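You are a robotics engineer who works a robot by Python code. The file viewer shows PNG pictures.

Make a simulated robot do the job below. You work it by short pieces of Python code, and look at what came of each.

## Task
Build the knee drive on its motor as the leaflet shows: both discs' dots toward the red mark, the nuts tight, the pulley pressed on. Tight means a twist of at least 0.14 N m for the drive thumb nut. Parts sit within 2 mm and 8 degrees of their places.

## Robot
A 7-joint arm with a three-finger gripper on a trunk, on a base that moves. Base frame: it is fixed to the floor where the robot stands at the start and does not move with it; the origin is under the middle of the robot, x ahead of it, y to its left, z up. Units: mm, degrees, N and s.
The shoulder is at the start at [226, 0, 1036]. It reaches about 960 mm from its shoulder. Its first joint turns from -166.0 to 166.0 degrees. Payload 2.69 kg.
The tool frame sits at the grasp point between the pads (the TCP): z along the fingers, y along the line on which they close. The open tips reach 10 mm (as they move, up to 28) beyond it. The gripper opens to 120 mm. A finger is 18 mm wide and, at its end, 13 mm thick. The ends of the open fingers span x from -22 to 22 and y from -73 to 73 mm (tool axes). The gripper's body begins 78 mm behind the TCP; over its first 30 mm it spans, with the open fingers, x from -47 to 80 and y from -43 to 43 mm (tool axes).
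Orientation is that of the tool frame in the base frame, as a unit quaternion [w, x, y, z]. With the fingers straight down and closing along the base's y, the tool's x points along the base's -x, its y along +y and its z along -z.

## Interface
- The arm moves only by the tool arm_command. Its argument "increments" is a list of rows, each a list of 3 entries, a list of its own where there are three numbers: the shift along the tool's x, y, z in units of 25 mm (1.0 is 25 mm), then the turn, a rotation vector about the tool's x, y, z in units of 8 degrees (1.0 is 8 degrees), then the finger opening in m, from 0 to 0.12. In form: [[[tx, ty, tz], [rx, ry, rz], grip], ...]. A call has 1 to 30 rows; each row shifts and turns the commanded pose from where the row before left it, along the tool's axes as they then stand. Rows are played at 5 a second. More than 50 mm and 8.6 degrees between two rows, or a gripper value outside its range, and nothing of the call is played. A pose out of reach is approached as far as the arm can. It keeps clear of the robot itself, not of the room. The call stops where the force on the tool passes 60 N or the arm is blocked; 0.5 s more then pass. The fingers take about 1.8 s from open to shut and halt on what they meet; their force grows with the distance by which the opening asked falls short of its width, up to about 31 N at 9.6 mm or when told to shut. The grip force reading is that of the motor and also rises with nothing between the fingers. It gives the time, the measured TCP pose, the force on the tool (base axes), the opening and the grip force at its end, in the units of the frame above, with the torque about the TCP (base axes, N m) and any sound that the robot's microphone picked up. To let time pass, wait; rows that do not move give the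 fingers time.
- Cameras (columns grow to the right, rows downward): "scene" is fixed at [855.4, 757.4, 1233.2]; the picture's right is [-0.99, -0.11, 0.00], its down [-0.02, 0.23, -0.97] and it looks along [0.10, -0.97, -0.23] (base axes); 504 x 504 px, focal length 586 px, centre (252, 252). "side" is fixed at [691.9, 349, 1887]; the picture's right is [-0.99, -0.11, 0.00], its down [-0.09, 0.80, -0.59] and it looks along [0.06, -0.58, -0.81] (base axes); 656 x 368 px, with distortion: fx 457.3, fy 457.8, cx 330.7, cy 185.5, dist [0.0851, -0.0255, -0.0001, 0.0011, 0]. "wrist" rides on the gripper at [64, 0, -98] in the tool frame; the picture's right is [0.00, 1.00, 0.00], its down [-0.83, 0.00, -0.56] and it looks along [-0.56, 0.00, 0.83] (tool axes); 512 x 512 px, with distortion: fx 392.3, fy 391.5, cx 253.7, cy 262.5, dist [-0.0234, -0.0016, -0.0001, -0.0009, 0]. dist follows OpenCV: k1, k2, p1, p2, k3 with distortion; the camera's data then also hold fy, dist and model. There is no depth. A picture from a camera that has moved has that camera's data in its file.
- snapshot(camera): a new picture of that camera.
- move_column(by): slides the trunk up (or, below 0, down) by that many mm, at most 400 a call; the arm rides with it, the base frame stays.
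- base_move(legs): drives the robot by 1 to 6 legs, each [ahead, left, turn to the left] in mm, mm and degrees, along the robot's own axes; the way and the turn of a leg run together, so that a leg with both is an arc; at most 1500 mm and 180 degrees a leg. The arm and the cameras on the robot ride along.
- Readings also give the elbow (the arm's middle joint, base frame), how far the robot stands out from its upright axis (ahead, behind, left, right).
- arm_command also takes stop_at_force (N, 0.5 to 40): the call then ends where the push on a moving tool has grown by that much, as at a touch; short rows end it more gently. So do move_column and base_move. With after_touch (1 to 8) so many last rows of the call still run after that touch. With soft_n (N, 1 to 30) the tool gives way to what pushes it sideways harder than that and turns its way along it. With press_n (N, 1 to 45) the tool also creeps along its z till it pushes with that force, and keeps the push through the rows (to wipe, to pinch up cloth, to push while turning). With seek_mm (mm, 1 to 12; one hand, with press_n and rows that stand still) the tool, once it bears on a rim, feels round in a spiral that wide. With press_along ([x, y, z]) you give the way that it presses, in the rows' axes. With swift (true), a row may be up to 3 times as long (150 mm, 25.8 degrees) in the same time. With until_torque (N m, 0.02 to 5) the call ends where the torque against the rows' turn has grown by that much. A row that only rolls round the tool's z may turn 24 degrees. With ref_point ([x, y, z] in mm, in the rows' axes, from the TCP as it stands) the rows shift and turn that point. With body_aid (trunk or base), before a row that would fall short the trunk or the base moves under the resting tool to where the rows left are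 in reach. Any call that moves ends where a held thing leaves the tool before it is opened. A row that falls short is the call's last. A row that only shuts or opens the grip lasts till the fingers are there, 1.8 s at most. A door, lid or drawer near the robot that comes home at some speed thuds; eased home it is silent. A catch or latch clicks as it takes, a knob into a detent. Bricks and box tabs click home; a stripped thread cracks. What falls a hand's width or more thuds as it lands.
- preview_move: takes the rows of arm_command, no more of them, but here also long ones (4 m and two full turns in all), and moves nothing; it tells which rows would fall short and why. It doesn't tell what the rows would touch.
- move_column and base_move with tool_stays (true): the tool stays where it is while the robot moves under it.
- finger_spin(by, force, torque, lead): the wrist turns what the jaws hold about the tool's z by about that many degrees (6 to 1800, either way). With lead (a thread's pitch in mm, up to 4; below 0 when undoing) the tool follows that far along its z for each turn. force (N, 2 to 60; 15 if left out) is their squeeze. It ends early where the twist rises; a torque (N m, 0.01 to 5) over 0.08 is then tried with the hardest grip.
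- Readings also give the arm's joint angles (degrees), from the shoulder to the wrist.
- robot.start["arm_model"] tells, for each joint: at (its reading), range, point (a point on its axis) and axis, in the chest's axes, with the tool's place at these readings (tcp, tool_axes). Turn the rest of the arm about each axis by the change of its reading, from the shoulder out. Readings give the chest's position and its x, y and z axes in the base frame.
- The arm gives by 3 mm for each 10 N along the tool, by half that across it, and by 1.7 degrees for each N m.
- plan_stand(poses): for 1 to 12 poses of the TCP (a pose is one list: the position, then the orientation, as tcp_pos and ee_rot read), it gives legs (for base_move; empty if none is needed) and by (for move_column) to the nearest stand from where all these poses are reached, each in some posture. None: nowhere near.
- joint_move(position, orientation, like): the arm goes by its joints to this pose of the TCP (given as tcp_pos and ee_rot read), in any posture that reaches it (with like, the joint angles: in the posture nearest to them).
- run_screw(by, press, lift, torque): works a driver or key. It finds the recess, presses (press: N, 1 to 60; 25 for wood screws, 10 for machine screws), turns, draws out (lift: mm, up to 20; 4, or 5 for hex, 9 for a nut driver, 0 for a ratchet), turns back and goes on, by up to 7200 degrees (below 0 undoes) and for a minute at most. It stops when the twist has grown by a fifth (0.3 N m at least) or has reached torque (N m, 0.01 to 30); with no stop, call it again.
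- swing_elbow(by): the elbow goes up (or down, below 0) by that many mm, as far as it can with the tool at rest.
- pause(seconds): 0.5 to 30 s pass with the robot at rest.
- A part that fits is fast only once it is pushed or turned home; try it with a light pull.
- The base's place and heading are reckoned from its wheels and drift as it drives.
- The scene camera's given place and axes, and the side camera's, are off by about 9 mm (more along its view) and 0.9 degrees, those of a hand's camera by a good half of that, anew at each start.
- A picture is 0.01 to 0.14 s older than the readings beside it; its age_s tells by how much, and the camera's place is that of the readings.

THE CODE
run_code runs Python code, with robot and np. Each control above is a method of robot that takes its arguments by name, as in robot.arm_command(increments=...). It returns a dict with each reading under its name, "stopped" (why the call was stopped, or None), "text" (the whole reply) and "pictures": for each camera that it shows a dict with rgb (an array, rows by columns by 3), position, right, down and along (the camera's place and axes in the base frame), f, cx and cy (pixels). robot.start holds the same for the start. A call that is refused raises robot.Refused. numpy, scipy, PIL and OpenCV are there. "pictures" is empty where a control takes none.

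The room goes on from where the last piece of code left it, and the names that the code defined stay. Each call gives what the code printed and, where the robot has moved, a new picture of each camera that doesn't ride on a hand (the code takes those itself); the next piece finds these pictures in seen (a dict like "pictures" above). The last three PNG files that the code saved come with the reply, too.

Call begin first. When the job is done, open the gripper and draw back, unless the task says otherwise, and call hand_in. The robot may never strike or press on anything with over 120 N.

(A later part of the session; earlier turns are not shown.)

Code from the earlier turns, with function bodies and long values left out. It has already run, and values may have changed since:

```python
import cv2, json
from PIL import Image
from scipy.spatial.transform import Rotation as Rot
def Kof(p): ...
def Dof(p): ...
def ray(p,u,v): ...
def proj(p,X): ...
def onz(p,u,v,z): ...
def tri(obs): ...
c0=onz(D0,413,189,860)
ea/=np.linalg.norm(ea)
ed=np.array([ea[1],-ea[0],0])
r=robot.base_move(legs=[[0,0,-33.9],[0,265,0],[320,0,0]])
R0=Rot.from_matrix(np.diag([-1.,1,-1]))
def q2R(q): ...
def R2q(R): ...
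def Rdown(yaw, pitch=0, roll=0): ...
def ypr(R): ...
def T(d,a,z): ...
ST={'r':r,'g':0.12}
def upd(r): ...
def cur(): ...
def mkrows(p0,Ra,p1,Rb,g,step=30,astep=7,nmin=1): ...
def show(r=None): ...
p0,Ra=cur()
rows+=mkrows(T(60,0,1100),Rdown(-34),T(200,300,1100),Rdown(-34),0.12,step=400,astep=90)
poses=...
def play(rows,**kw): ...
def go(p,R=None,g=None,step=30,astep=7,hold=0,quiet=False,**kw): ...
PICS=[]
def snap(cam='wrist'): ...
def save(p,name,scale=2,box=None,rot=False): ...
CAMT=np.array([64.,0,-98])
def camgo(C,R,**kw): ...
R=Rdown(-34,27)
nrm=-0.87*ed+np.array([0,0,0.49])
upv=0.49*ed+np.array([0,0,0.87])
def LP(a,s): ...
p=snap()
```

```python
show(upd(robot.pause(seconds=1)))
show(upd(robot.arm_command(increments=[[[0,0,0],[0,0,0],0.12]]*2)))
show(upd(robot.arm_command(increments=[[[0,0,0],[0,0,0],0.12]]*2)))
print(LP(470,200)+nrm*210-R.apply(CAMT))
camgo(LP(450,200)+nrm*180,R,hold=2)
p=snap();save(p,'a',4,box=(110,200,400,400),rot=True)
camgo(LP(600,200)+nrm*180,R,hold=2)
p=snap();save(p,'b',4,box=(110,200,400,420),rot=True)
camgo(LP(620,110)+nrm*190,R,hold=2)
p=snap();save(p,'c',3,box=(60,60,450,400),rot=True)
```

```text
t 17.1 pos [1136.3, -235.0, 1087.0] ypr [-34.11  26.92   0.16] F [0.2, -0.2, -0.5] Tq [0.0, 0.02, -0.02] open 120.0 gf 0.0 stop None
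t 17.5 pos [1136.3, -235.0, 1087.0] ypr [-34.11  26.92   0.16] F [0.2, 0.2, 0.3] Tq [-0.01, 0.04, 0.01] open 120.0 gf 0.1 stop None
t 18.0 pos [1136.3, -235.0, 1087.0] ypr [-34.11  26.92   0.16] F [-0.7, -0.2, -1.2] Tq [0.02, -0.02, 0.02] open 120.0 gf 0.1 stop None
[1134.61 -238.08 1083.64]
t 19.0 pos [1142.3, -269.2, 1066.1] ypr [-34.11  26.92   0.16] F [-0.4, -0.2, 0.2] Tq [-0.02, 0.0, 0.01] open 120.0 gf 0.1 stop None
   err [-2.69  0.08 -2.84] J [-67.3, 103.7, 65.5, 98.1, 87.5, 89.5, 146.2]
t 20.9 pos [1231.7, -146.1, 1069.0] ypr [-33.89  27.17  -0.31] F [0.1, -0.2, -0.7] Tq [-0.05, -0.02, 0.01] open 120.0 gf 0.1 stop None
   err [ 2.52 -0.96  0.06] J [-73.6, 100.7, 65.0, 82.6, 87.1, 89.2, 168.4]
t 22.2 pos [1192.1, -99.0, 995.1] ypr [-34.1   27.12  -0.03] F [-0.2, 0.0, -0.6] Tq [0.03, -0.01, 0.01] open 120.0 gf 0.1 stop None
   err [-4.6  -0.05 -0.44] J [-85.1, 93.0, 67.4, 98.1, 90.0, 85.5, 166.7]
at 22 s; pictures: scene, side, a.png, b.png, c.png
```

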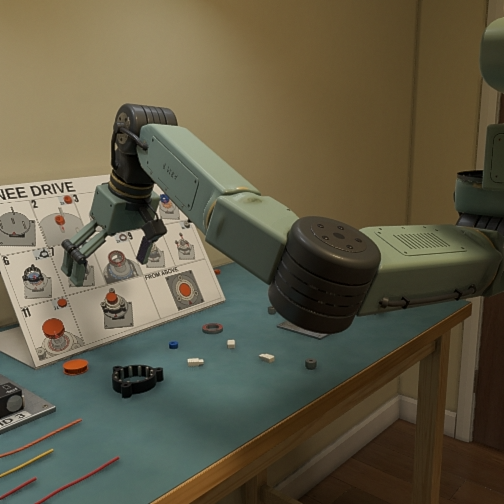

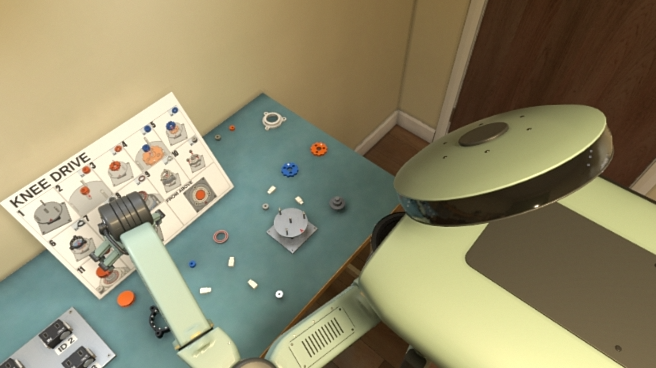

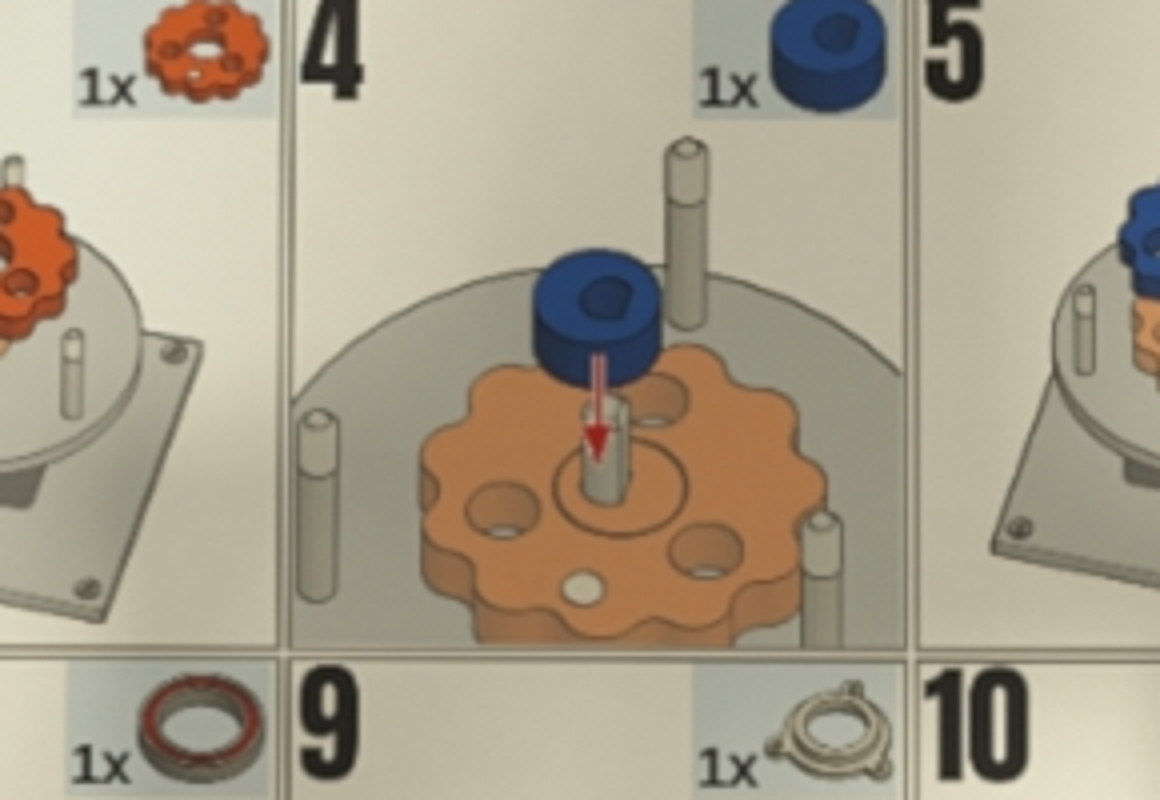

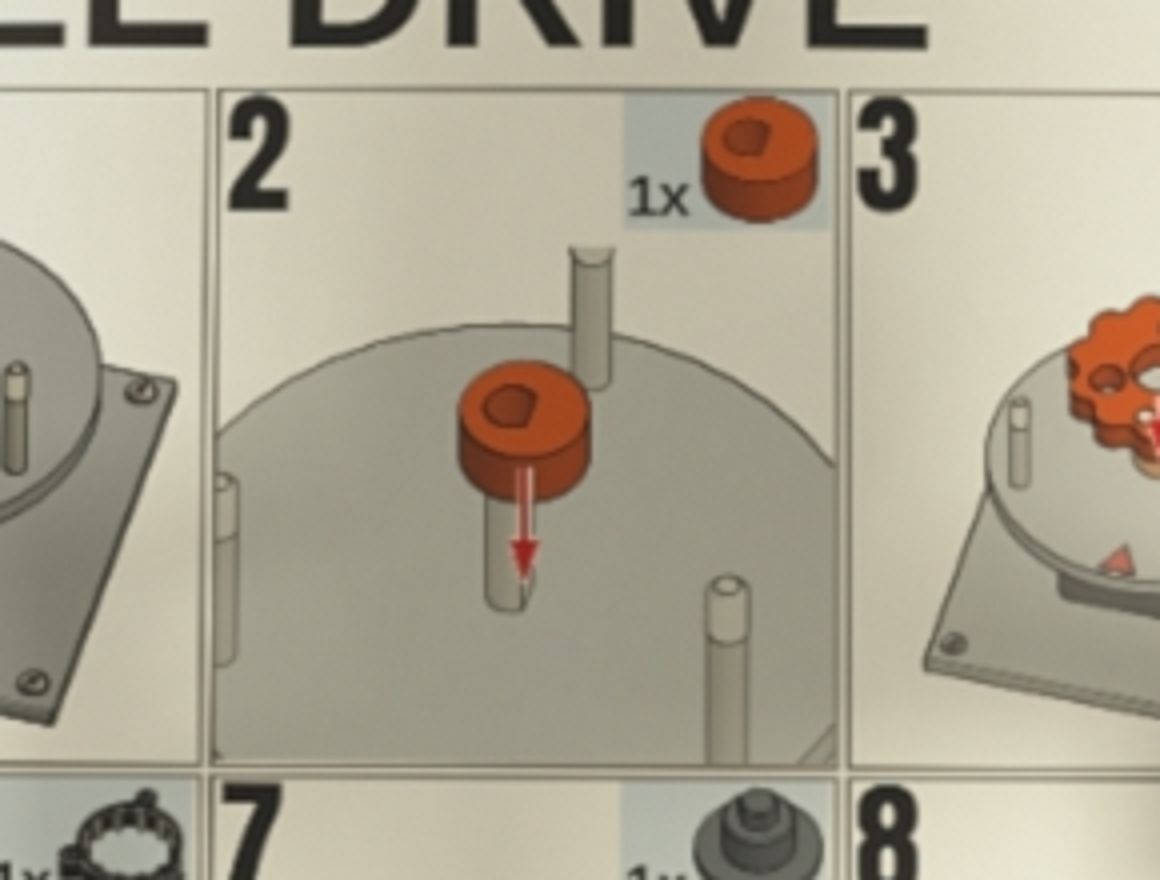

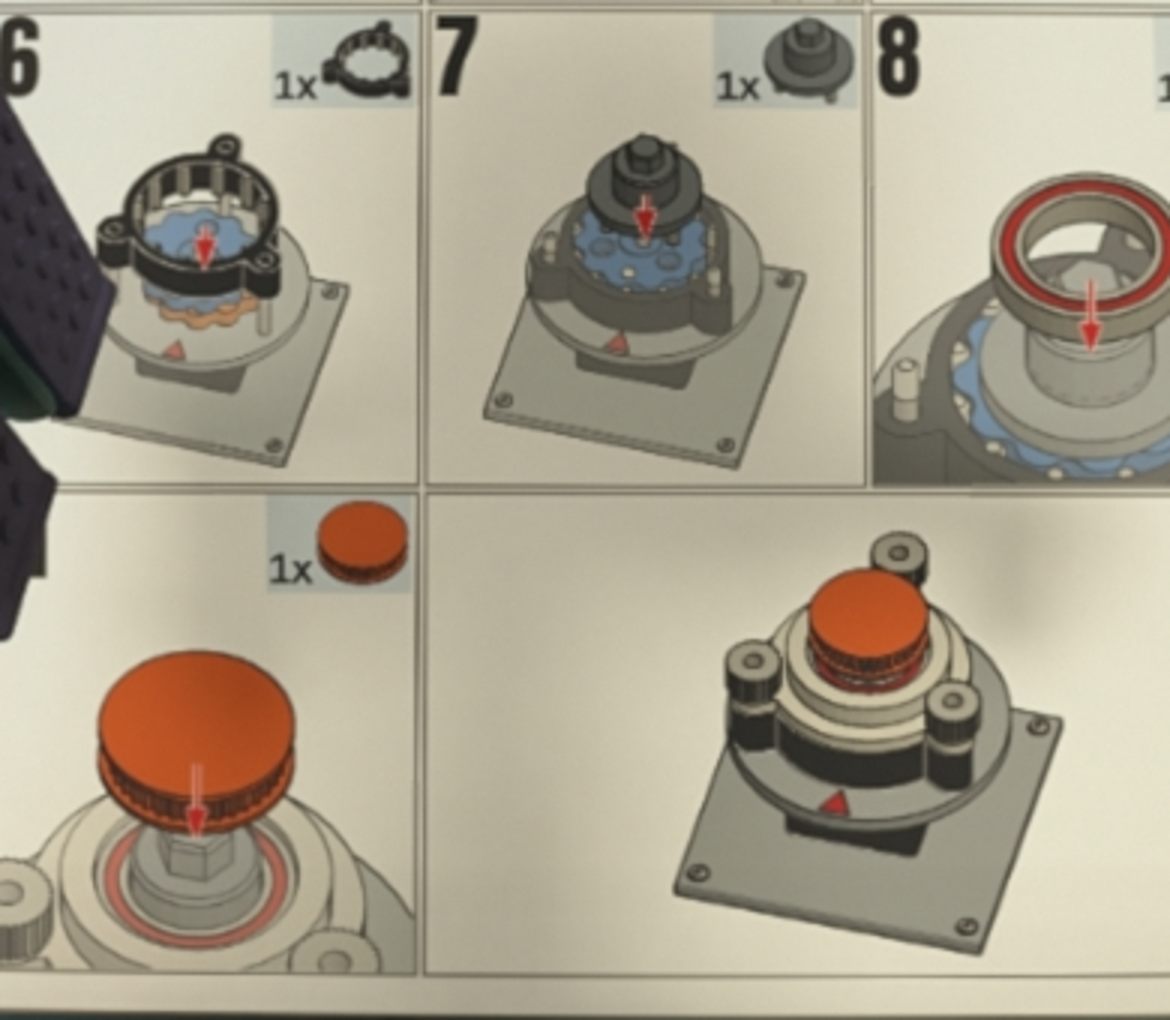

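```python
def show(r=None):
    r=r or ST['r']
    print('t',r['clock'],'pos',r['tcp_pos'],'ypr',ypr(q2R(r['ee_rot'])),'F',r['force'],'Tq',r['torque'],'open',r['opening'],'gf',r['grip_force'],'elb',r['elbow'],'stop',r['stopped'])
show()
go(T(250,560,1080),Rdown(-34,10))
r=upd(robot.swing_elbow(by=150));show();print(r['text'])
go(T(163,313,1020),Rdown(-34,0))
p=snap();save(p,'a',rot=True)
```

```text
t 22.2 pos [1192.1, -99.0, 995.1] ypr [-34.1   27.12  -0.03] F [-0.2, 0.0, -0.6] Tq [0.03, -0.01, 0.01] open 120.0 gf 0.1 elb [856.1, 185.7, 1066.5] stop None
t 23.9 pos [1066.5, -84.8, 1083.7] ypr [-33.75   9.92   0.13] F [0.3, 0.1, 0.1] Tq [0.02, 0.02, 0.0] open 120.0 gf 0.0 elb [823.9, 187.7, 1161.0] stop None
   err [ 0.54 -1.71  3.7 ] J [-89.3, 107.2, 60.9, 101.9, 69.2, 103.9, 159.3]
t 24.6 pos [1066.7, -84.6, 1083.6] ypr [-33.74   9.84  -0.01] F [0.2, -0.4, -0.4] Tq [0.05, 0.04, 0.03] open 120.0 gf 0.1 elb [814.8, 188.5, 1171.5] stop None
clock: 24.6
tcp_pos: [1066.7, -84.6, 1083.6]
ee_rot: [0.082, 0.289, 0.953, -0.025]
force: [0.2, -0.4, -0.4]
torque: [0.05, 0.04, 0.03]
opening: 120.0
grip_force: 0.1
joint angles: [-90.7, 109.9, 62.9, 101.6, 66.9, 101.3, 160.6]
elbow: [814.8, 188.5, 1171.5]
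out of reach, approached as far as the arm can: row 1
trunk travel left (down, up): [-613.0, 0.0]
robot x, y, heading: [420.3, 46.6, -33.4]
stands out: [646.0, 306.0, 405.0, 306.0]
chest position: [524.7, -19.7, 1035.5]
chest axes: [[0.8339, -0.5519, -0.0002], [0.5519, 0.8339, -0.0001], [0.0002, 0.0, 1.0]]
t 26.9 pos [860.0, -240.6, 1016.8] ypr [-34.19   0.04   0.25] F [-0.1, 0.7, 0.0] Tq [-0.02, 0.0, -0.02] open 120.0 gf 0.0 elb [873.1, 115.6, 1195.6] stop None
   err [ 4.68 -1.92 -3.2 ] J [-74.8, 113.1, 60.2, 129.7, 53.5, 95.9, 117.6]
at 27 s; pictures: scene, side, a.png
```

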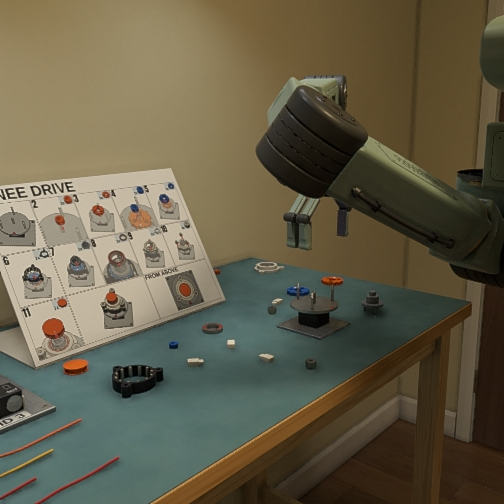

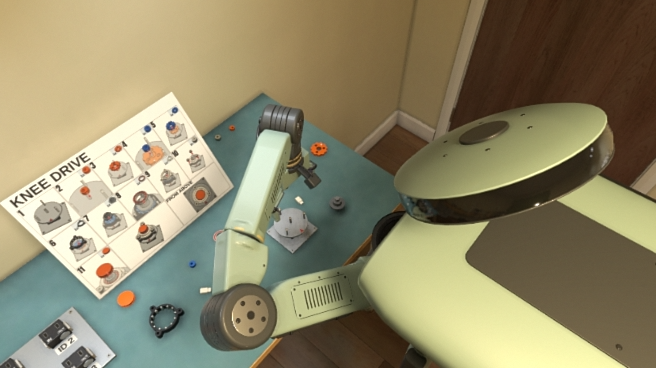

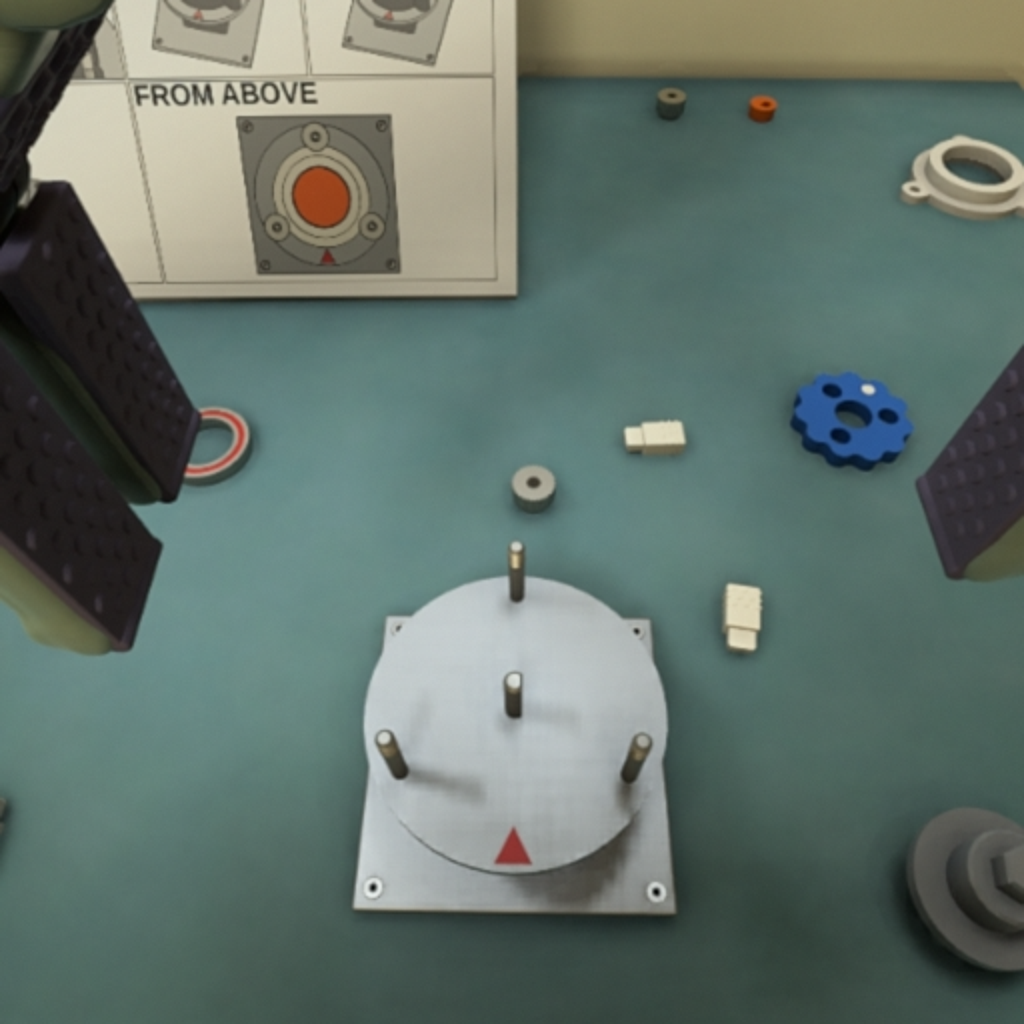

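```python
def step(dp=(0,0,0),drot=(0,0,0),n=1,hold=0,g=None,**kw):
    # dp, drot in base axes
    p0,Ra=cur()
    if g is None: g=ST['g']
    ST['g']=g
    rows=mkrows(p0,Ra,p0+np.array(dp,float),Rot.from_rotvec(np.radians(drot))*Ra,g,nmin=n)+[[[0,0,0],[0,0,0],g]]*hold
    return play(rows,**kw)
pa=cur()[0];cs=np.zeros(3)
for ax in range(3):
  for s in [1,1,1,1,-1,-1,-1,-1,-1,-1,1,1,0.3,0.3,0.3,-0.9]:
    d=np.zeros(3);d[ax]=s;cs+=d
    r=step(d,hold=1);print(cs,cur()[0]-pa,ypr(cur()[1]),r['clock'],r['chest position'])
```

```text
[1. 0. 0.] [ 0.4  1.4 -1.4] [-33.97   0.08   0.14] 27.4 [525.6, -19.2, 1037.2]
[2. 0. 0.] [ 0.9  1.5 -0.9] [-34.19  -0.03   0.11] 28.2 [525.6, -19.2, 1037.2]
[3. 0. 0.] [0.9 0.9 0.8] [-34.08   0.08   0.14] 28.7 [525.6, -19.2, 1037.2]
[4. 0. 0.] [2.8 2.7 0.4] [-34.08   0.08   0.14] 29.2 [525.6, -19.1, 1037.2]
[3. 0. 0.] [ 0.8  0.1 -0.7] [-34.08   0.08   0.14] 29.7 [525.6, -19.2, 1037.2]
[2. 0. 0.] [-1.   2.2 -0.4] [-34.19   0.11   0.03] 30.3 [525.6, -19.2, 1037.2]
[1. 0. 0.] [-2.4  1.4  1.1] [-34.19  -0.     0.  ] 30.9 [525.6, -19.2, 1037.2]
[0. 0. 0.] [-4.1  0.6  0.5] [-34.19  -0.     0.  ] 31.4 [525.6, -19.2, 1037.2]
[-1.  0.  0.] [-5.1  2.8  1.2] [-34.19  -0.     0.  ] 32.0 [525.5, -19.1, 1037.2]
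[-2.  0.  0.] [-5.4  2.2  1.2] [-34.08  -0.03   0.11] 32.4 [525.6, -19.2, 1037.2]
[-1.  0.  0.] [-4.   1.3  0.8] [-34.08  -0.03   0.11] 33.0 [525.6, -19.2, 1037.2]
[0. 0. 0.] [-2.7  2.2  1.4] [-34.08  -0.03   0.11] 33.5 [525.6, -19.1, 1037.2]
[0.3 0.  0. ] [-2.7  2.3  1.4] [-34.19   0.11   0.03] 34.0 [525.6, -19.2, 1037.2]
[0.6 0.  0. ] [-2.7  2.2  1.4] [-34.19   0.11   0.03] 34.5 [525.6, -19.2, 1037.2]
[0.9 0.  0. ] [-1.1  1.5 -0.1] [-34.08  -0.03   0.11] 35.0 [525.6, -19.2, 1037.2]
[-0.  0.  0.] [-2.8  2.6  0.3] [-34.08   0.08   0.14] 35.5 [525.6, -19.2, 1037.2]
[-0.  1.  0.] [-3.3  2.9  1.8] [-34.08   0.08   0.14] 36.1 [525.6, -19.1, 1037.2]
[-0.  2.  0.] [-4.3  4.4  1.5] [-34.08  -0.     0.  ] 36.5 [525.6, -19.1, 1037.2]
[-0.  3.  0.] [-3.8  5.7  1.5] [-34.08  -0.03   0.11] 37.0 [525.6, -19.2, 1037.2]
[-0.  4.  0.] [-2.7  7.   0.2] [-34.08  -0.03   0.11] 37.5 [525.6, -19.1, 1037.2]
[-0.  3.  0.] [-4.1  6.4 -1.5] [-34.19  -0.03   0.11] 38.0 [525.6, -19.2, 1037.2]
[-0.  2.  0.] [-3.3  4.2  0. ] [-34.19  -0.03   0.11] 38.5 [525.6, -19.2, 1037.2]
[-0.  1.  0.] [-4.1  4.1  2.4] [-34.08  -0.03   0.11] 39.0 [525.6, -19.2, 1037.2]
[-0.  0.  0.] [-3.   2.7  2.1] [-34.19   0.11   0.03] 39.5 [525.6, -19.2, 1037.2]
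[-0. -1.  0.] [-3.   2.7  2. ] [-34.08  -0.03   0.11] 40.0 [525.6, -19.2, 1037.2]
[-0. -2.  0.] [-3.2  1.2  0.8] [-34.08  -0.03   0.11] 40.5 [525.6, -19.2, 1037.2]
[-0. -1.  0.] [-5.5  0.5  0.5] [-34.19   0.08   0.14] 41.0 [525.6, -19.1, 1037.2]
[-0.  0.  0.] [-3.6  2.9  1.6] [-34.19   0.08   0.14] 41.5 [525.6, -19.2, 1037.2]
[-0.   0.3  0. ] [-3.6  2.9  1.6] [-34.19   0.08   0.14] 42.0 [525.6, -19.2, 1037.2]
[-0.   0.6  0. ] [-3.5  2.9  1.6] [-34.19   0.08   0.14] 42.5 [525.6, -19.2, 1037.2]
[-0.   0.9  0. ] [-5.2  2.5 -0.4] [-34.19   0.08   0.14] 43.2 [525.6, -19.1, 1037.2]
[-0. -0.  0.] [-3.7  2.4  0. ] [-34.08  -0.03   0.11] 43.7 [525.6, -19.2, 1037.2]
[-0. -0.  1.] [-3.9  1.9  2.6] [-34.08  -0.03   0.11] 44.2 [525.6, -19.2, 1037.2]
[-0. -0.  2.] [-4.5  2.7  2.9] [-34.08  -0.03   0.11] 44.7 [525.6, -19.2, 1037.2]
[-0. -0.  3.] [-4.5  2.5  3.6] [-34.08  -0.03   0.11] 45.2 [525.6, -19.2, 1037.2]
[-0. -0.  4.] [-4.5  2.6  3.5] [-34.08  -0.03   0.11] 45.7 [525.6, -19.2, 1037.2]
[-0. -0.  3.] [-4.5  2.6  3.5] [-34.08  -0.     0.  ] 46.2 [525.6, -19.2, 1037.2]
[-0. -0.  2.] [-4.7  1.9  2.8] [-34.08  -0.     0.  ] 46.7 [525.6, -19.2, 1037.2]
[-0. -0.  1.] [-3.   3.2  1.1] [-34.08  -0.     0.  ] 47.2 [525.6, -19.2, 1037.2]
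[-0. -0.  0.] [-3.4  2.1  0.2] [-34.08  -0.     0.  ] 47.7 [525.6, -19.2, 1037.2]
[-0. -0. -1.] [-4.   1.8 -1.8] [-34.08  -0.     0.  ] 48.2 [525.6, -19.2, 1037.2]
[-0. -0. -2.] [-1.9  3.5 -1.3] [-34.08  -0.     0.  ] 48.7 [525.6, -19.2, 1037.2]
[-0. -0. -1.] [-3.8  3.1 -1.2] [-34.08   0.11   0.03] 49.3 [525.6, -19.2, 1037.2]
[-0. -0.  0.] [-3.8  2.6  1.3] [-34.08   0.11   0.03] 49.8 [525.6, -19.2, 1037.2]
[-0.  -0.   0.3] [-4.   3.   3.1] [-34.08   0.11   0.03] 50.3 [525.6, -19.2, 1037.2]
[-0.  -0.   0.6] [-4.   3.1  3. ] [-34.08   0.11   0.03] 50.8 [525.6, -19.2, 1037.2]
[-0.  -0.   0.9] [-4.   3.1  3. ] [-34.19   0.04   0.25] 51.3 [525.6, -19.2, 1037.2]
[-0. -0. -0.] [-4.3  3.2 -0.4] [-34.19   0.04   0.25] 51.8 [525.6, -19.2, 1037.2]
at 52 s; pictures: scene, side
```

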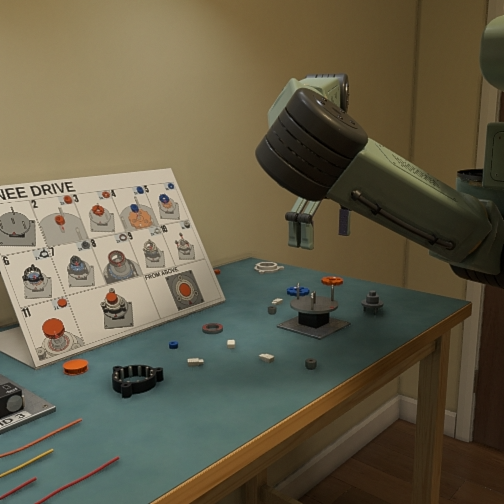

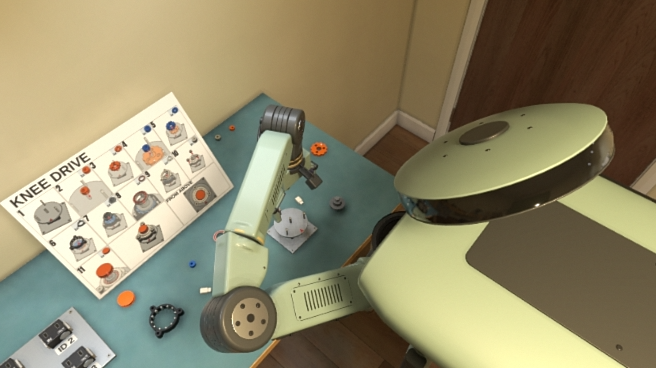

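```python
def gray(p): return cv2.cvtColor(p['rgb'],cv2.COLOR_RGB2GRAY).astype(np.float32)
def redtri(p,c=None,w=25):
    im=p['rgb'].astype(float);s=im[...,0]-0.5*(im[...,1]+im[...,2])
    m=(s>30).astype(np.uint8);n,l,st,ce=cv2.connectedComponentsWithStats(m)
    i=np.argmin([np.linalg.norm(ce[k]-c) if k and st[k,4]>30 else 1e9 for k in range(n)])
    mk=cv2.dilate((l==i).astype(np.uint8),np.ones((5,5)))>0
    wt=np.clip(s,0,np.percentile(s[l==i],60))*mk;yy,xx=np.mgrid[:512,:512]
    return np.array([(wt*xx).sum(),(wt*yy).sum()])/wt.sum()
pref=snap();uv0=redtri(pref,(255,88));X0=onz(pref,*uv0,902);print(uv0,X0)
pa=cur()[0];cs=np.zeros(3)
for ax in range(2):
  for s in [1,1,1,-1,-1,-1,-1,-1,1,1,0.3,0.3,0.3,-0.3,-0.3,-0.3]:
    d=np.zeros(3);d[ax]=s;cs+=d
    r=step(d,hold=1);p=snap();uv=redtri(p,uv0)
    print(cs[:2],'read',cur()[0]-pa,'seen',(X0-onz(pref,*uv,902))[:2],'campos',p['position']-pref['position'])
```

```text
[254.96  93.86] [ 836.49 -223.88  902.  ]
[1. 0.] read [ 1.3 -1.4  0.6] seen [0.71 0.14] campos [ 1.  -0.5  0.6]
[2. 0.] read [ 2.3 -1.2  1.8] seen [2.24 0.14] campos [1.  1.  1.7]
[3. 0.] read [ 3.6 -1.6  2.9] seen [2.05 0.23] campos [ 2.2 -0.7  3.6]
[2. 0.] read [ 2.  -0.8  1.9] seen [2.48 0.31] campos [2.  0.  1.5]
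[1. 0.] read [ 2.  -0.9  2. ] seen [1.71 0.18] campos [2.  0.  1.6]
[0. 0.] read [ 1.4 -0.2  1. ] seen [0.75 0.21] campos [0.3 0.4 1.5]
[-1.  0.] read [-1.6 -0.7  2.2] seen [-0.57  0.08] campos [-0.6  0.8  0.5]
[-2.  0.] read [-0.3 -0.8  2.5] seen [-0.8  -0.07] campos [-2.  -0.1  1.1]
[-1.  0.] read [ 0.8 -0.2  1.8] seen [-0.46 -0.15] campos [-0.4 -0.1  2. ]
[0. 0.] read [ 0.2 -1.   1.4] seen [0.71 0.1 ] campos [ 0.7 -0.2  2.2]
[0.3 0. ] read [ 0.2 -0.9  1.4] seen [0.38 0.06] campos [ 0.7 -0.2  2.2]
[0.6 0. ] read [ 0.2 -0.9  1.4] seen [0.39 0.06] campos [ 0.7 -0.2  2.2]
[0.9 0. ] read [ 2.  -0.3  1.1] seen [1.31 0.05] campos [1.4 1.1 1. ]
[0.6 0. ] read [ 2.  -0.9  1.5] seen [1.38 0.15] campos [ 2.4 -1.   1.1]
[0.3 0. ] read [ 2.5  0.4 -1.2] seen [1.24 0.21] campos [ 1.7 -1.1 -0.3]
[-0.  0.] read [ 0.4 -0.7  0.9] seen [0.65 0.21] campos [0.4 0.7 1.3]
[-0.  1.] read [ 0.3 -0.7  0.9] seen [0.18 0.16] campos [0.3 0.7 1.3]
[-0.  2.] read [1.  2.1 2.7] seen [0.16 1.45] campos [-0.7  1.8  1.7]
[-0.  3.] read [-0.9  2.1  1.2] seen [0.12 2.36] campos [0.1 3.6 1.1]
[-0.  2.] read [-1.4  1.7  0.6] seen [-0.65  2.11] campos [0.2 2.1 0.3]
[-0.  1.] read [-0.5 -0.2  2. ] seen [-0.11  1.22] campos [0.5 0.8 2.1]
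[-0.  0.] read [0.6 0.1 0.8] seen [0.22 0.65] campos [0.4 0.5 1.8]
[-0. -1.] read [ 0.8 -1.1  1.7] seen [ 0.47 -0.99] campos [ 0.1 -1.4  1.8]
[-0. -2.] read [ 1.3 -3.7  1.1] seen [ 0.61 -1.95] campos [ 1.8 -2.2  0.7]
[-0. -1.] read [ 1.2 -1.   1.5] seen [ 0.67 -1.5 ] campos [ 0.4 -0.9  2. ]
[-0.  0.] read [ 0.  -2.1  2.2] seen [-0.53 -1.17] campos [-0.3  0.6  2. ]
[-0.   0.3] read [ 0.1 -2.   2.2] seen [-0.48 -0.56] campos [-0.2  0.6  2. ]
[-0.   0.6] read [ 0.1 -2.1  2.3] seen [-0.46 -0.58] campos [-0.2  0.6  2. ]
[-0.   0.9] read [-0.3 -0.9  0.8] seen [-0.77  0.52] campos [-0.7  0.6 -0.3]
[-0.   0.6] read [-0.3 -1.   0.8] seen [-0.74  0.47] campos [-0.7  0.5 -0.2]
[-0.   0.3] read [ 2.6 -1.   1.1] seen [0.27 0.52] campos [2.1 1.3 1. ]
[-0. -0.] read [ 1.8 -1.5 -0.3] seen [ 0.38 -0.36] campos [ 0.7 -1.   0.3]
at 69 s; pictures: scene, side
```

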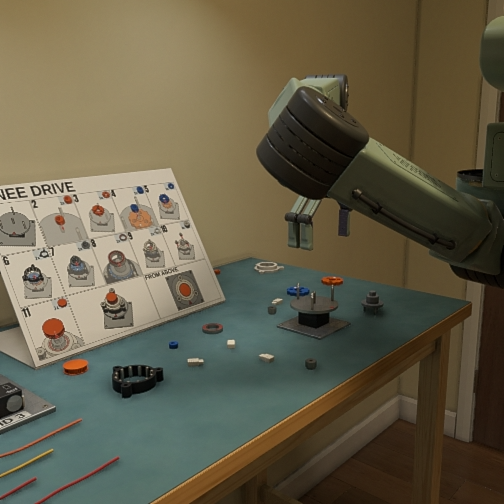

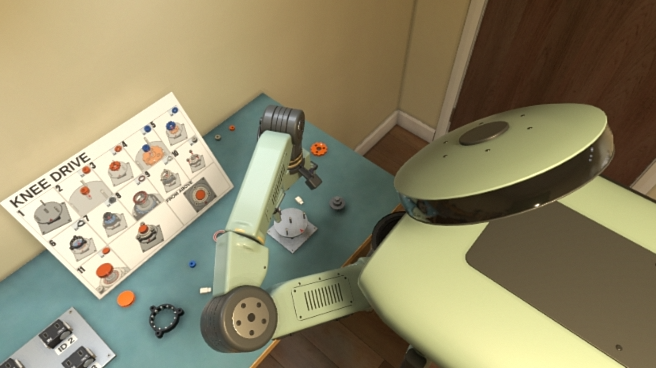

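```python
CM={'p':cur()[0],'R':cur()[1],'n':1}
def resync():
    CM['p'],CM['R']=cur();CM['n']=1
def play(rows,**kw):
    r=None
    for i in range(0,len(rows),30):
        ch=rows[i:i+30]
        r=upd(robot.arm_command(increments=ch,**kw))
        for t,w,g in ch:
            CM['p']=CM['p']+CM['R'].apply(np.array(t)*25);CM['R']=CM['R']*Rot.from_rotvec(np.radians(np.array(w)*8))
        m,Rm=cur()
        bad=r['stopped'] or 'out of reach' in r['text'] or 'press_n' in kw or 'soft_n' in kw
        if bad:
            resync()
            if r['stopped'] or 'out of reach' in r['text']:
                if 'out of reach' in r['text']: print('!! OUT OF REACH')
                break
        elif np.linalg.norm(r['force'])<2.5:
            CM['n']+=1;k=max(1/CM['n'],0.2)
            if np.linalg.norm(m-CM['p'])>5: k=1;CM['n']=1;print('!! resync',m-CM['p'])
            CM['p']=CM['p']+k*(m-CM['p']);CM['R']=Rot.from_rotvec(k*(Rm*CM['R'].inv()).as_rotvec())*CM['R']
    return r
def go(p,R=None,g=None,step=30,astep=7,hold=1,quiet=False,nmin=1,**kw):
    p0,Ra=CM['p'],CM['R']
    if R is None: R=Ra
    if g is None: g=ST['g']
    ST['g']=g
    rows=mkrows(p0,Ra,np.array(p,float),R,g,step,astep,nmin)+[[[0,0,0],[0,0,0],g]]*hold
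    r=play(rows,**kw)
    if not quiet: show(r); print('   err',np.array(r['tcp_pos'])-p,'J',r['joint angles'])
    return r
def rel(dp=(0,0,0),dyaw=0,**kw):
    return go(CM['p']+np.array(dp,float),Rot.from_euler('z',dyaw,degrees=True)*CM['R'],**kw)
def reach(p,R):
    rows=mkrows(CM['p'],CM['R'],np.array(p,float),R,ST['g'],step=100,astep=30)
    return robot.preview_move(increments=rows)['text']
def snap(cam='wrist',wait=0.5):
    if wait: upd(robot.pause(seconds=wait))
    r=robot.snapshot(camera=cam);p=r['pictures'][cam]
    p['tcp']=cur();p['cmd']=(CM['p'].copy(),CM['R']);p['open']=ST['r']['opening'];p['id']=len(PICS);PICS.append(p);return p
ALONG=np.array([-0.556,0,0.831])
def lookpose(X,dist,yaw,pitch=0,roll=0):
    R=Rdown(yaw,pitch,roll);return np.array(X)-R.apply(ALONG)*dist-R.apply(CAMT),R
def look(X,dist,yaw,pitch=0,roll=0,**kw):
    P,R=lookpose(X,dist,yaw,pitch,roll);go(P,R,**kw);return snap()
def mosaic(ps,name,cols=3,box=None,scale=1,rot=True):
    ims=[]
    for p in ps:
        im=Image.fromarray(p['rgb'] if isinstance(p,dict) else p)
        if box: im=im.crop(box)
        im=im.resize((int(im.width*scale),int(im.height*scale)),Image.BICUBIC)
        ims.append(im.rotate(180) if rot else im)
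    w,h=ims[0].size;rows=(len(ims)+cols-1)//cols;M=Image.new('RGB',(w*min(cols,len(ims)),h*rows))
    for i,im in enumerate(ims): M.paste(im,((i%cols)*w,(i//cols)*h))
    M.save(name+'.png')
M0=np.array([866,-245,903.])
print(tri([(PICS[0],512-231,512-450),(pref,512-257,512-357)]))
MV=[]
for yaw,pitch in [(-34,0),(-80,0),(10,0),(56,0),(100,0),(146,0),(146,-34),(190,0),(235,0)]:
    P,R=lookpose(M0,195,yaw,pitch);t=reach(P,R)
    if 'every row' not in t: print(yaw,pitch,t);continue
    MV.append(look(M0,195,yaw,pitch))
mosaic(MV,'a')
```

```text
(array([ 866.28, -243.43,  890.83]), [0.27, 0.27])
t 69.6 pos [827.7, -219.8, 967.9] ypr [-34.19   0.08   0.14] F [-0.3, 1.2, 0.2] Tq [0.04, 0.01, 0.02] open 120.0 gf 0.0 elb [864.8, 137.8, 1177.1] stop None
   err [-1.47  0.36  0.85] J [-78.3, 109.4, 61.5, 140.3, 56.1, 91.9, 113.1]
t 72.1 pos [858.0, -200.1, 967.5] ypr [-79.77  -0.1   -0.23] F [-0.4, -0.1, 0.3] Tq [0.0, -0.01, 0.07] open 120.0 gf 0.1 elb [886.2, 145.1, 1101.6] stop None
   err [-0.29  1.15  0.45] J [-76.5, 97.3, 60.0, 137.5, 62.0, 104.0, 159.8]
t 75.7 pos [823.4, -252.5, 968.7] ypr [10.33 -0.    0.  ] F [-0.2, 0.3, -0.9] Tq [0.02, -0.01, 0.01] open 120.0 gf 0.0 elb [887.8, 100.5, 1174.1] stop None
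   err [1.15 0.21 1.65] J [-70.9, 110.2, 63.3, 137.6, 57.1, 91.7, 64.3]
t 78.1 pos [841.3, -281.6, 966.6] ypr [56.05 -0.15  0.21] F [0.8, -0.5, -0.6] Tq [0.01, -0.01, -0.02] open 120.0 gf 0.1 elb [906.8, 74.1, 1174.6] stop None
   err [ 0.14  0.23 -0.45] J [-65.5, 110.4, 67.3, 132.7, 59.7, 91.6, 18.6]
t 80.5 pos [874.0, -288.0, 968.6] ypr [99.98 -0.06  0.25] F [-0.7, 0.0, 0.7] Tq [0.0, 0.0, 0.0] open 120.0 gf 0.1 elb [905.8, 73.6, 1173.9] stop None
   err [0.29 0.75 1.55] J [-65.5, 111.5, 70.2, 127.6, 61.0, 91.5, -19.8]
t 82.8 pos [901.8, -269.8, 966.5] ypr [146.17  -0.25   0.04] F [0.7, 0.3, -1.0] Tq [-0.03, -0.02, 0.02] open 120.0 gf 0.0 elb [895.1, 94.6, 1174.4] stop None
   err [-1.03  0.04 -0.55] J [-69.3, 111.1, 71.4, 126.2, 62.5, 91.4, -60.3]
146 -34 would fall short: row 2 (row 2: joint 4 at its end (1 is at the shoulder); short by 14.0 mm and 9.0 degrees; the last pose is in reach with the trunk moved by -100.0 mm; with body_aid the robot looks for a place from which the rows are in reach)
t 85.0 pos [908.7, -237.0, 967.0] ypr [-169.9    -0.09    0.24] F [0.2, -0.2, -0.8] Tq [-0.03, -0.02, 0.02] open 120.0 gf 0.0 elb [874.6, 124.7, 1168.6] stop None
   err [-1.05  0.29 -0.05] J [-75.5, 110.1, 70.1, 127.9, 62.3, 92.2, -100.2]
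t 87.2 pos [891.4, -207.5, 968.2] ypr [-124.97    0.      0.26] F [-0.1, -1.3, -1.1] Tq [0.01, -0.03, -0.01] open 120.0 gf 0.0 elb [857.1, 150.8, 1173.7] stop None
   err [-0.08  1.11  1.15] J [-81.8, 110.5, 67.3, 132.5, 60.0, 91.5, -143.8]
at 88 s; pictures: scene, side, a.png
```

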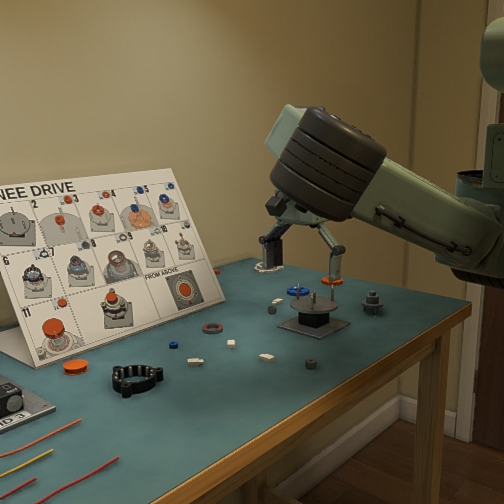

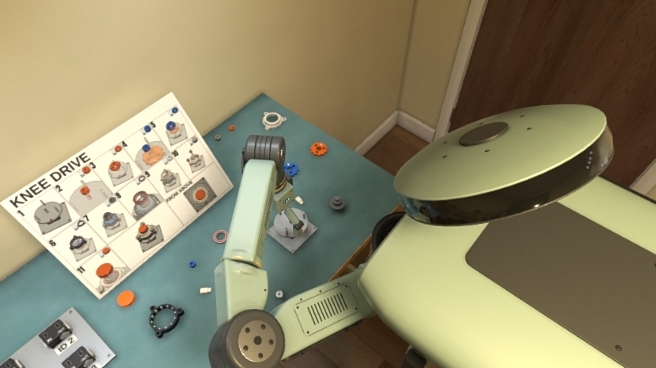

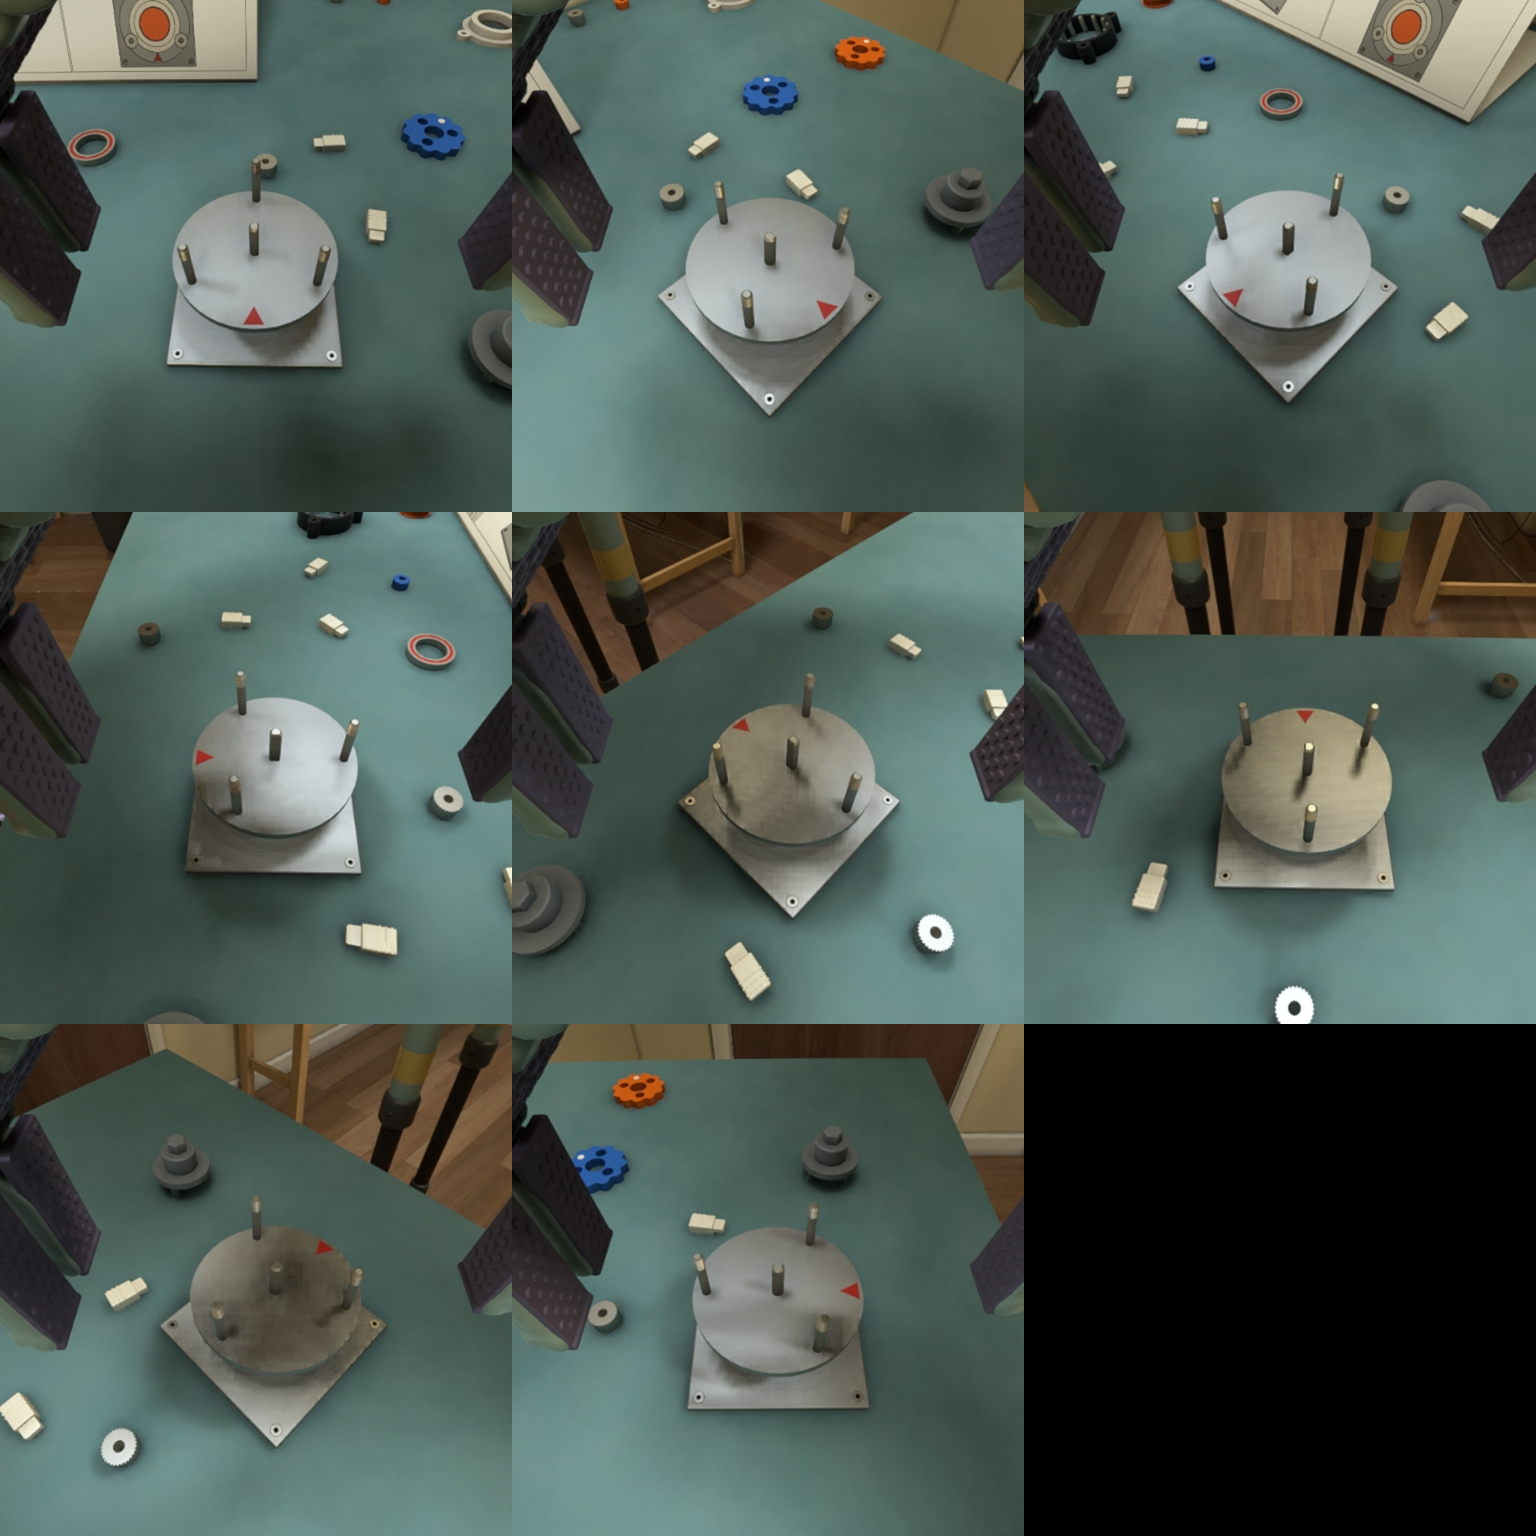

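```python
from scipy.optimize import least_squares
from scipy.ndimage import map_coordinates, gaussian_filter
def blob(p,u,v,rad=3,dark=True,it=4):
    g=gray(p);g=-g if dark else g
    yy,xx=np.mgrid[:512,:512]
    for _ in range(it):
        m=np.hypot(xx-u,yy-v)<=rad
        lo,hi=np.percentile(g[m],35),g[m].max();w=np.clip(g-lo,0,None)*m
        u,v=(w*xx).sum()/w.sum(),(w*yy).sum()/w.sum()
    return u,v
raw={'FL':{0:(177.5,353.5),1:(257,399),2:(166,287),6:(374.5,300),7:(345.5,372)},
'FR':{0:(331.5,355.5),1:(358,296.5),2:(264,386),3:(196,348),4:(178,289)},
'BR':{2:(362,287),3:(350,350),4:(280.5,390),5:(201,363.5),6:(172.5,300)},
'BL':{1:(158,295),4:(375.5,288),5:(359,365.5),6:(276,406),7:(186.5,373)},
'nB':{0:(266,161),1:(160,192),2:(373,194),3:(448,287),4:(423.5,420),5:(270,496),6:(119,422),7:(90.5,289)},
'nC':{3:(149,116),4:(311,101),5:(480,168)},
'bd':{0:(441,121),1:(254.5,79),7:(68,133)},'od':{1:(354,41),7:(124,53)},
'tri':{0:(254,317),1:(314,309),2:(210,297),3:(203,245),4:(230,213),5:(281,203),6:(324,224),7:(340,267)}}
OBS=[]
for k,d in raw.items():
    for i,(x,y) in d.items():
        u,v=511.5-x,511.5-y
        if k=='tri': uv=redtri(MV[i],(u,v))
        else: uv=blob(MV[i],u,v,rad={'nB':7 if i in(4,5,6) else 5,'nC':3.5,'bd':4,'od':3.5}.get(k,3),dark=k not in('bd','od'))
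        OBS.append((k,i,np.array(uv)))
        if np.hypot(uv[0]-u,uv[1]-v)>1.5: print(k,i,np.array(uv)-(u,v))
# nominal hand-eye from the given data
Rs=[];ts=[]
for p in PICS:
    tp,tR=p['tcp'];Rs.append(tR.inv()*Rot.from_matrix(np.stack([p['right'],p['down'],p['along']],1)));ts.append(tR.inv().apply(p['position']-tp))
HE0R=Rot.concatenate(Rs).mean();HE0t=np.mean(ts,0);print(HE0t,np.std(ts,0),HE0R.as_matrix())
KW=Kof(MV[0]);DW=Dof(MV[0])
def pj(cp,cR,X):
    c=cR.inv().apply(np.atleast_2d(X)-cp);x=c[:,0]/c[:,2];y=c[:,1]/c[:,2];r2=x*x+y*y
    k1,k2,p1,p2,_=DW;s=1+k1*r2+k2*r2*r2
    return np.stack([KW[0,0]*(x*s+2*p1*x*y+p2*(r2+2*x*x))+KW[0,2],KW[1,1]*(y*s+p1*(r2+2*y*y)+2*p2*x*y)+KW[1,2]],1)
def toolof(p):
    # best guess of the tool pose: readings, camera data and my own count
    tp,tR=p['tcp'];cR=Rot.from_matrix(np.stack([p['right'],p['down'],p['along']],1))*HE0R.inv()
    R=Rot.concatenate([tR,cR]).mean();c=p['position']-R.apply(HE0t)
    if 'cmd' in p and np.linalg.norm(p['cmd'][0]-tp)<3: return (tp+c+p['cmd'][0])/3,R
    return (tp+c)/2,R
names=list(raw);TP=[toolof(p) for p in MV]
X0=np.array([tri([(MV[i],*uv) for k2,i,uv in OBS if k2==k])[0] for k in names])
def unpack(x):
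    he=x[:6];dv=x[6:6+6*len(MV)].reshape(-1,6);X=x[6+6*len(MV):].reshape(-1,3);return he,dv,X
def camp(tp,tR,he,dv=np.zeros(6)):
    R=Rot.from_rotvec(np.radians(dv[3:]))*tR;return tp+dv[:3]+R.apply(HE0t+he[:3]),R*Rot.from_rotvec(np.radians(he[3:]))*HE0R
def res(x):
    he,dv,X=unpack(x);cs=[camp(*TP[i],he,dv[i]) for i in range(len(MV))]
    e=[(pj(*cs[i],X[names.index(k)])[0]-uv)/0.3 for k,i,uv in OBS]
    return np.concatenate(e+[(dv/[.5,.5,.5,.1,.1,.1]).ravel(),he/[4,4,4,.5,.5,.5]])
s=least_squares(res,np.concatenate([np.zeros(6+6*len(MV)),X0.ravel()]),loss='soft_l1')
he,dv,X=unpack(s.x);print(he);print(dv);print(dict(zip(names,X)));print(np.abs(res(s.x)[:2*len(OBS)]).mean()*.3)
print(np.sqrt(np.diag(np.linalg.inv(s.jac.T@s.jac)))[:6])
```

```text
nC 5 [-2.32 -0.5 ]
[ 63.33  -0.12 -98.68] [1.   0.88 0.72] [[ 0.01 -0.83 -0.56]
 [ 1.    0.    0.  ]
 [ 0.   -0.56  0.83]]
[-1.9   4.76 -0.26 -0.18 -0.43 -0.09]
[[-0.57 -0.24  0.17 -0.04  0.01 -0.04]
 [ 0.6  -0.17  0.12 -0.02 -0.01  0.04]
 [ 0.14  0.14  0.28  0.04  0.02  0.  ]
 [-0.41  0.05 -0.3   0.01 -0.    0.02]
 [ 0.47 -0.32  0.08 -0.02 -0.02 -0.03]
 [-0.46  0.41 -0.02  0.03  0.02  0.03]
 [-0.03  0.07 -0.07 -0.02 -0.   -0.  ]
 [ 0.23  0.07 -0.3   0.01 -0.02 -0.03]]
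{'FL': array([ 860.8 , -185.03,  866.75]), 'FR': array([ 814.91, -251.5 ,  866.65]), 'BR': array([ 881.39, -297.38,  866.74]), 'BL': array([ 927.26, -230.85,  866.73]), 'nB': array([ 949.  , -301.3 ,  872.39]), 'nC': array([872.46, -70.01, 872.86]), 'bd': array([ 912.51, -445.57,  868.58]), 'od': array([ 830.3 , -527.77,  868.16]), 'tri': array([ 841.2 , -220.54,  903.31])}
0.05425484531297099
[4.56 1.   4.01 0.07 0.13 0.51]
at 88 s; pictures: none, as the robot has not moved
```

```python
M0=np.array([871.1,-241.2,903.3])
def yawnow():
    y=ypr(CM['R'])[0]
    return y
n0=len(MV)
for X_,dist,yaw,pitch in [(M0,260,200,0),(M0+[40,-60,0],260,146,0),(M0,200,100,-20),(M0,200,56,-34),(M0,240,10,-20),(M0,200,-34,-34),(M0+[50,60,0],280,-34,-10),(M0+[20,-60,0],280,-34,-10),(M0+[70,-50,0],230,-34,15)]:
    P,R=lookpose(X_,dist,yaw,pitch);t=reach(P,R)
    if 'every row' not in t: print(yaw,pitch,t);continue
    MV.append(look(X_,dist,yaw,pitch))
mosaic(MV[n0:],'a')
```

```text
t 89.3 pos [947.7, -212.2, 1019.9] ypr [-159.96    0.13    0.09] F [-0.5, -0.1, -0.2] Tq [0.01, -0.02, -0.02] open 120.0 gf 0.0 elb [882.3, 130.6, 1154.7] stop None
   err [ 0.9   1.45 -1.46] J [-75.3, 106.2, 63.5, 119.0, 62.1, 103.6, -104.5]
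t 91.9 pos [978.6, -345.3, 1020.0] ypr [145.81   0.33   0.1 ] F [-0.6, 0.8, -0.2] Tq [0.0, -0.01, 0.01] open 120.0 gf 0.0 elb [939.2, 2.3, 1159.5] stop None
   err [ 0.71  0.95 -1.36] J [-52.2, 108.5, 71.7, 101.6, 67.3, 103.3, -54.5]
t 94.3 pos [874.7, -262.3, 982.6] ypr [ 99.89 -20.23  -0.46] F [-0.1, 0.2, 0.6] Tq [-0.02, 0.01, 0.01] open 120.0 gf 0.0 elb [896.7, 140.2, 1046.6] stop None
   err [-0.05 -0.39 -0.93] J [-75.0, 88.4, 55.3, 138.5, 71.6, 94.7, -20.2]
t 96.6 pos [870.8, -239.9, 987.0] ypr [ 56.   -34.03  -0.09] F [-0.1, 0.6, 0.6] Tq [-0.04, 0.0, 0.02] open 120.0 gf 0.1 elb [883.5, 141.2, 952.2] stop None
   err [0.26 2.12 0.77] J [-76.2, 73.5, 53.1, 129.3, 58.2, 100.2, 30.2]
t 99.1 pos [840.9, -246.7, 1022.7] ypr [  9.98 -20.02  -0.22] F [0.0, 0.1, -0.4] Tq [0.0, -0.01, 0.0] open 120.0 gf 0.1 elb [903.5, 109.9, 1126.0] stop None
   err [-0.11 -0.19  0.33] J [-70.3, 101.9, 61.4, 122.4, 43.8, 101.2, 72.6]
t 101.5 pos [870.1, -241.2, 987.2] ypr [-34.06 -34.07   0.03] F [0.3, -0.3, 0.1] Tq [-0.02, -0.04, 0.01] open 120.0 gf 0.1 elb [927.8, 42.5, 1156.7] stop None
   err [-0.18 -0.56  0.97] J [-59.4, 108.5, 80.4, 111.0, 40.7, 111.5, 121.1]
t 103.4 pos [865.7, -145.0, 1050.2] ypr [-34.07  -9.83  -0.01] F [-0.3, 0.9, 0.1] Tq [0.03, 0.0, -0.02] open 120.0 gf 0.0 elb [833.5, 174.6, 1175.2] stop None
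   err [ 0.06 -1.21 -1.65] J [-86.1, 109.5, 55.4, 125.3, 45.1, 110.5, 128.1]
t 105.4 pos [835.7, -262.3, 1048.8] ypr [-33.84 -10.12   0.16] F [0.1, -0.9, 0.2] Tq [0.01, 0.02, 0.0] open 120.0 gf 0.0 elb [886.8, 67.8, 1214.6] stop None
   err [ 0.06  1.49 -3.05] J [-66.2, 116.6, 61.8, 120.9, 43.5, 102.1, 114.7]
t 107.4 pos [868.9, -242.3, 975.8] ypr [-34.03  14.87   0.1 ] F [1.0, 0.7, 0.1] Tq [0.0, 0.02, 0.01] open 120.0 gf 0.0 elb [859.8, 146.7, 1162.4] stop None
   err [-1.06  0.92 -0.92] J [-79.8, 108.0, 59.4, 141.8, 68.9, 87.6, 112.7]
at 108 s; pictures: scene, side, a.png
```

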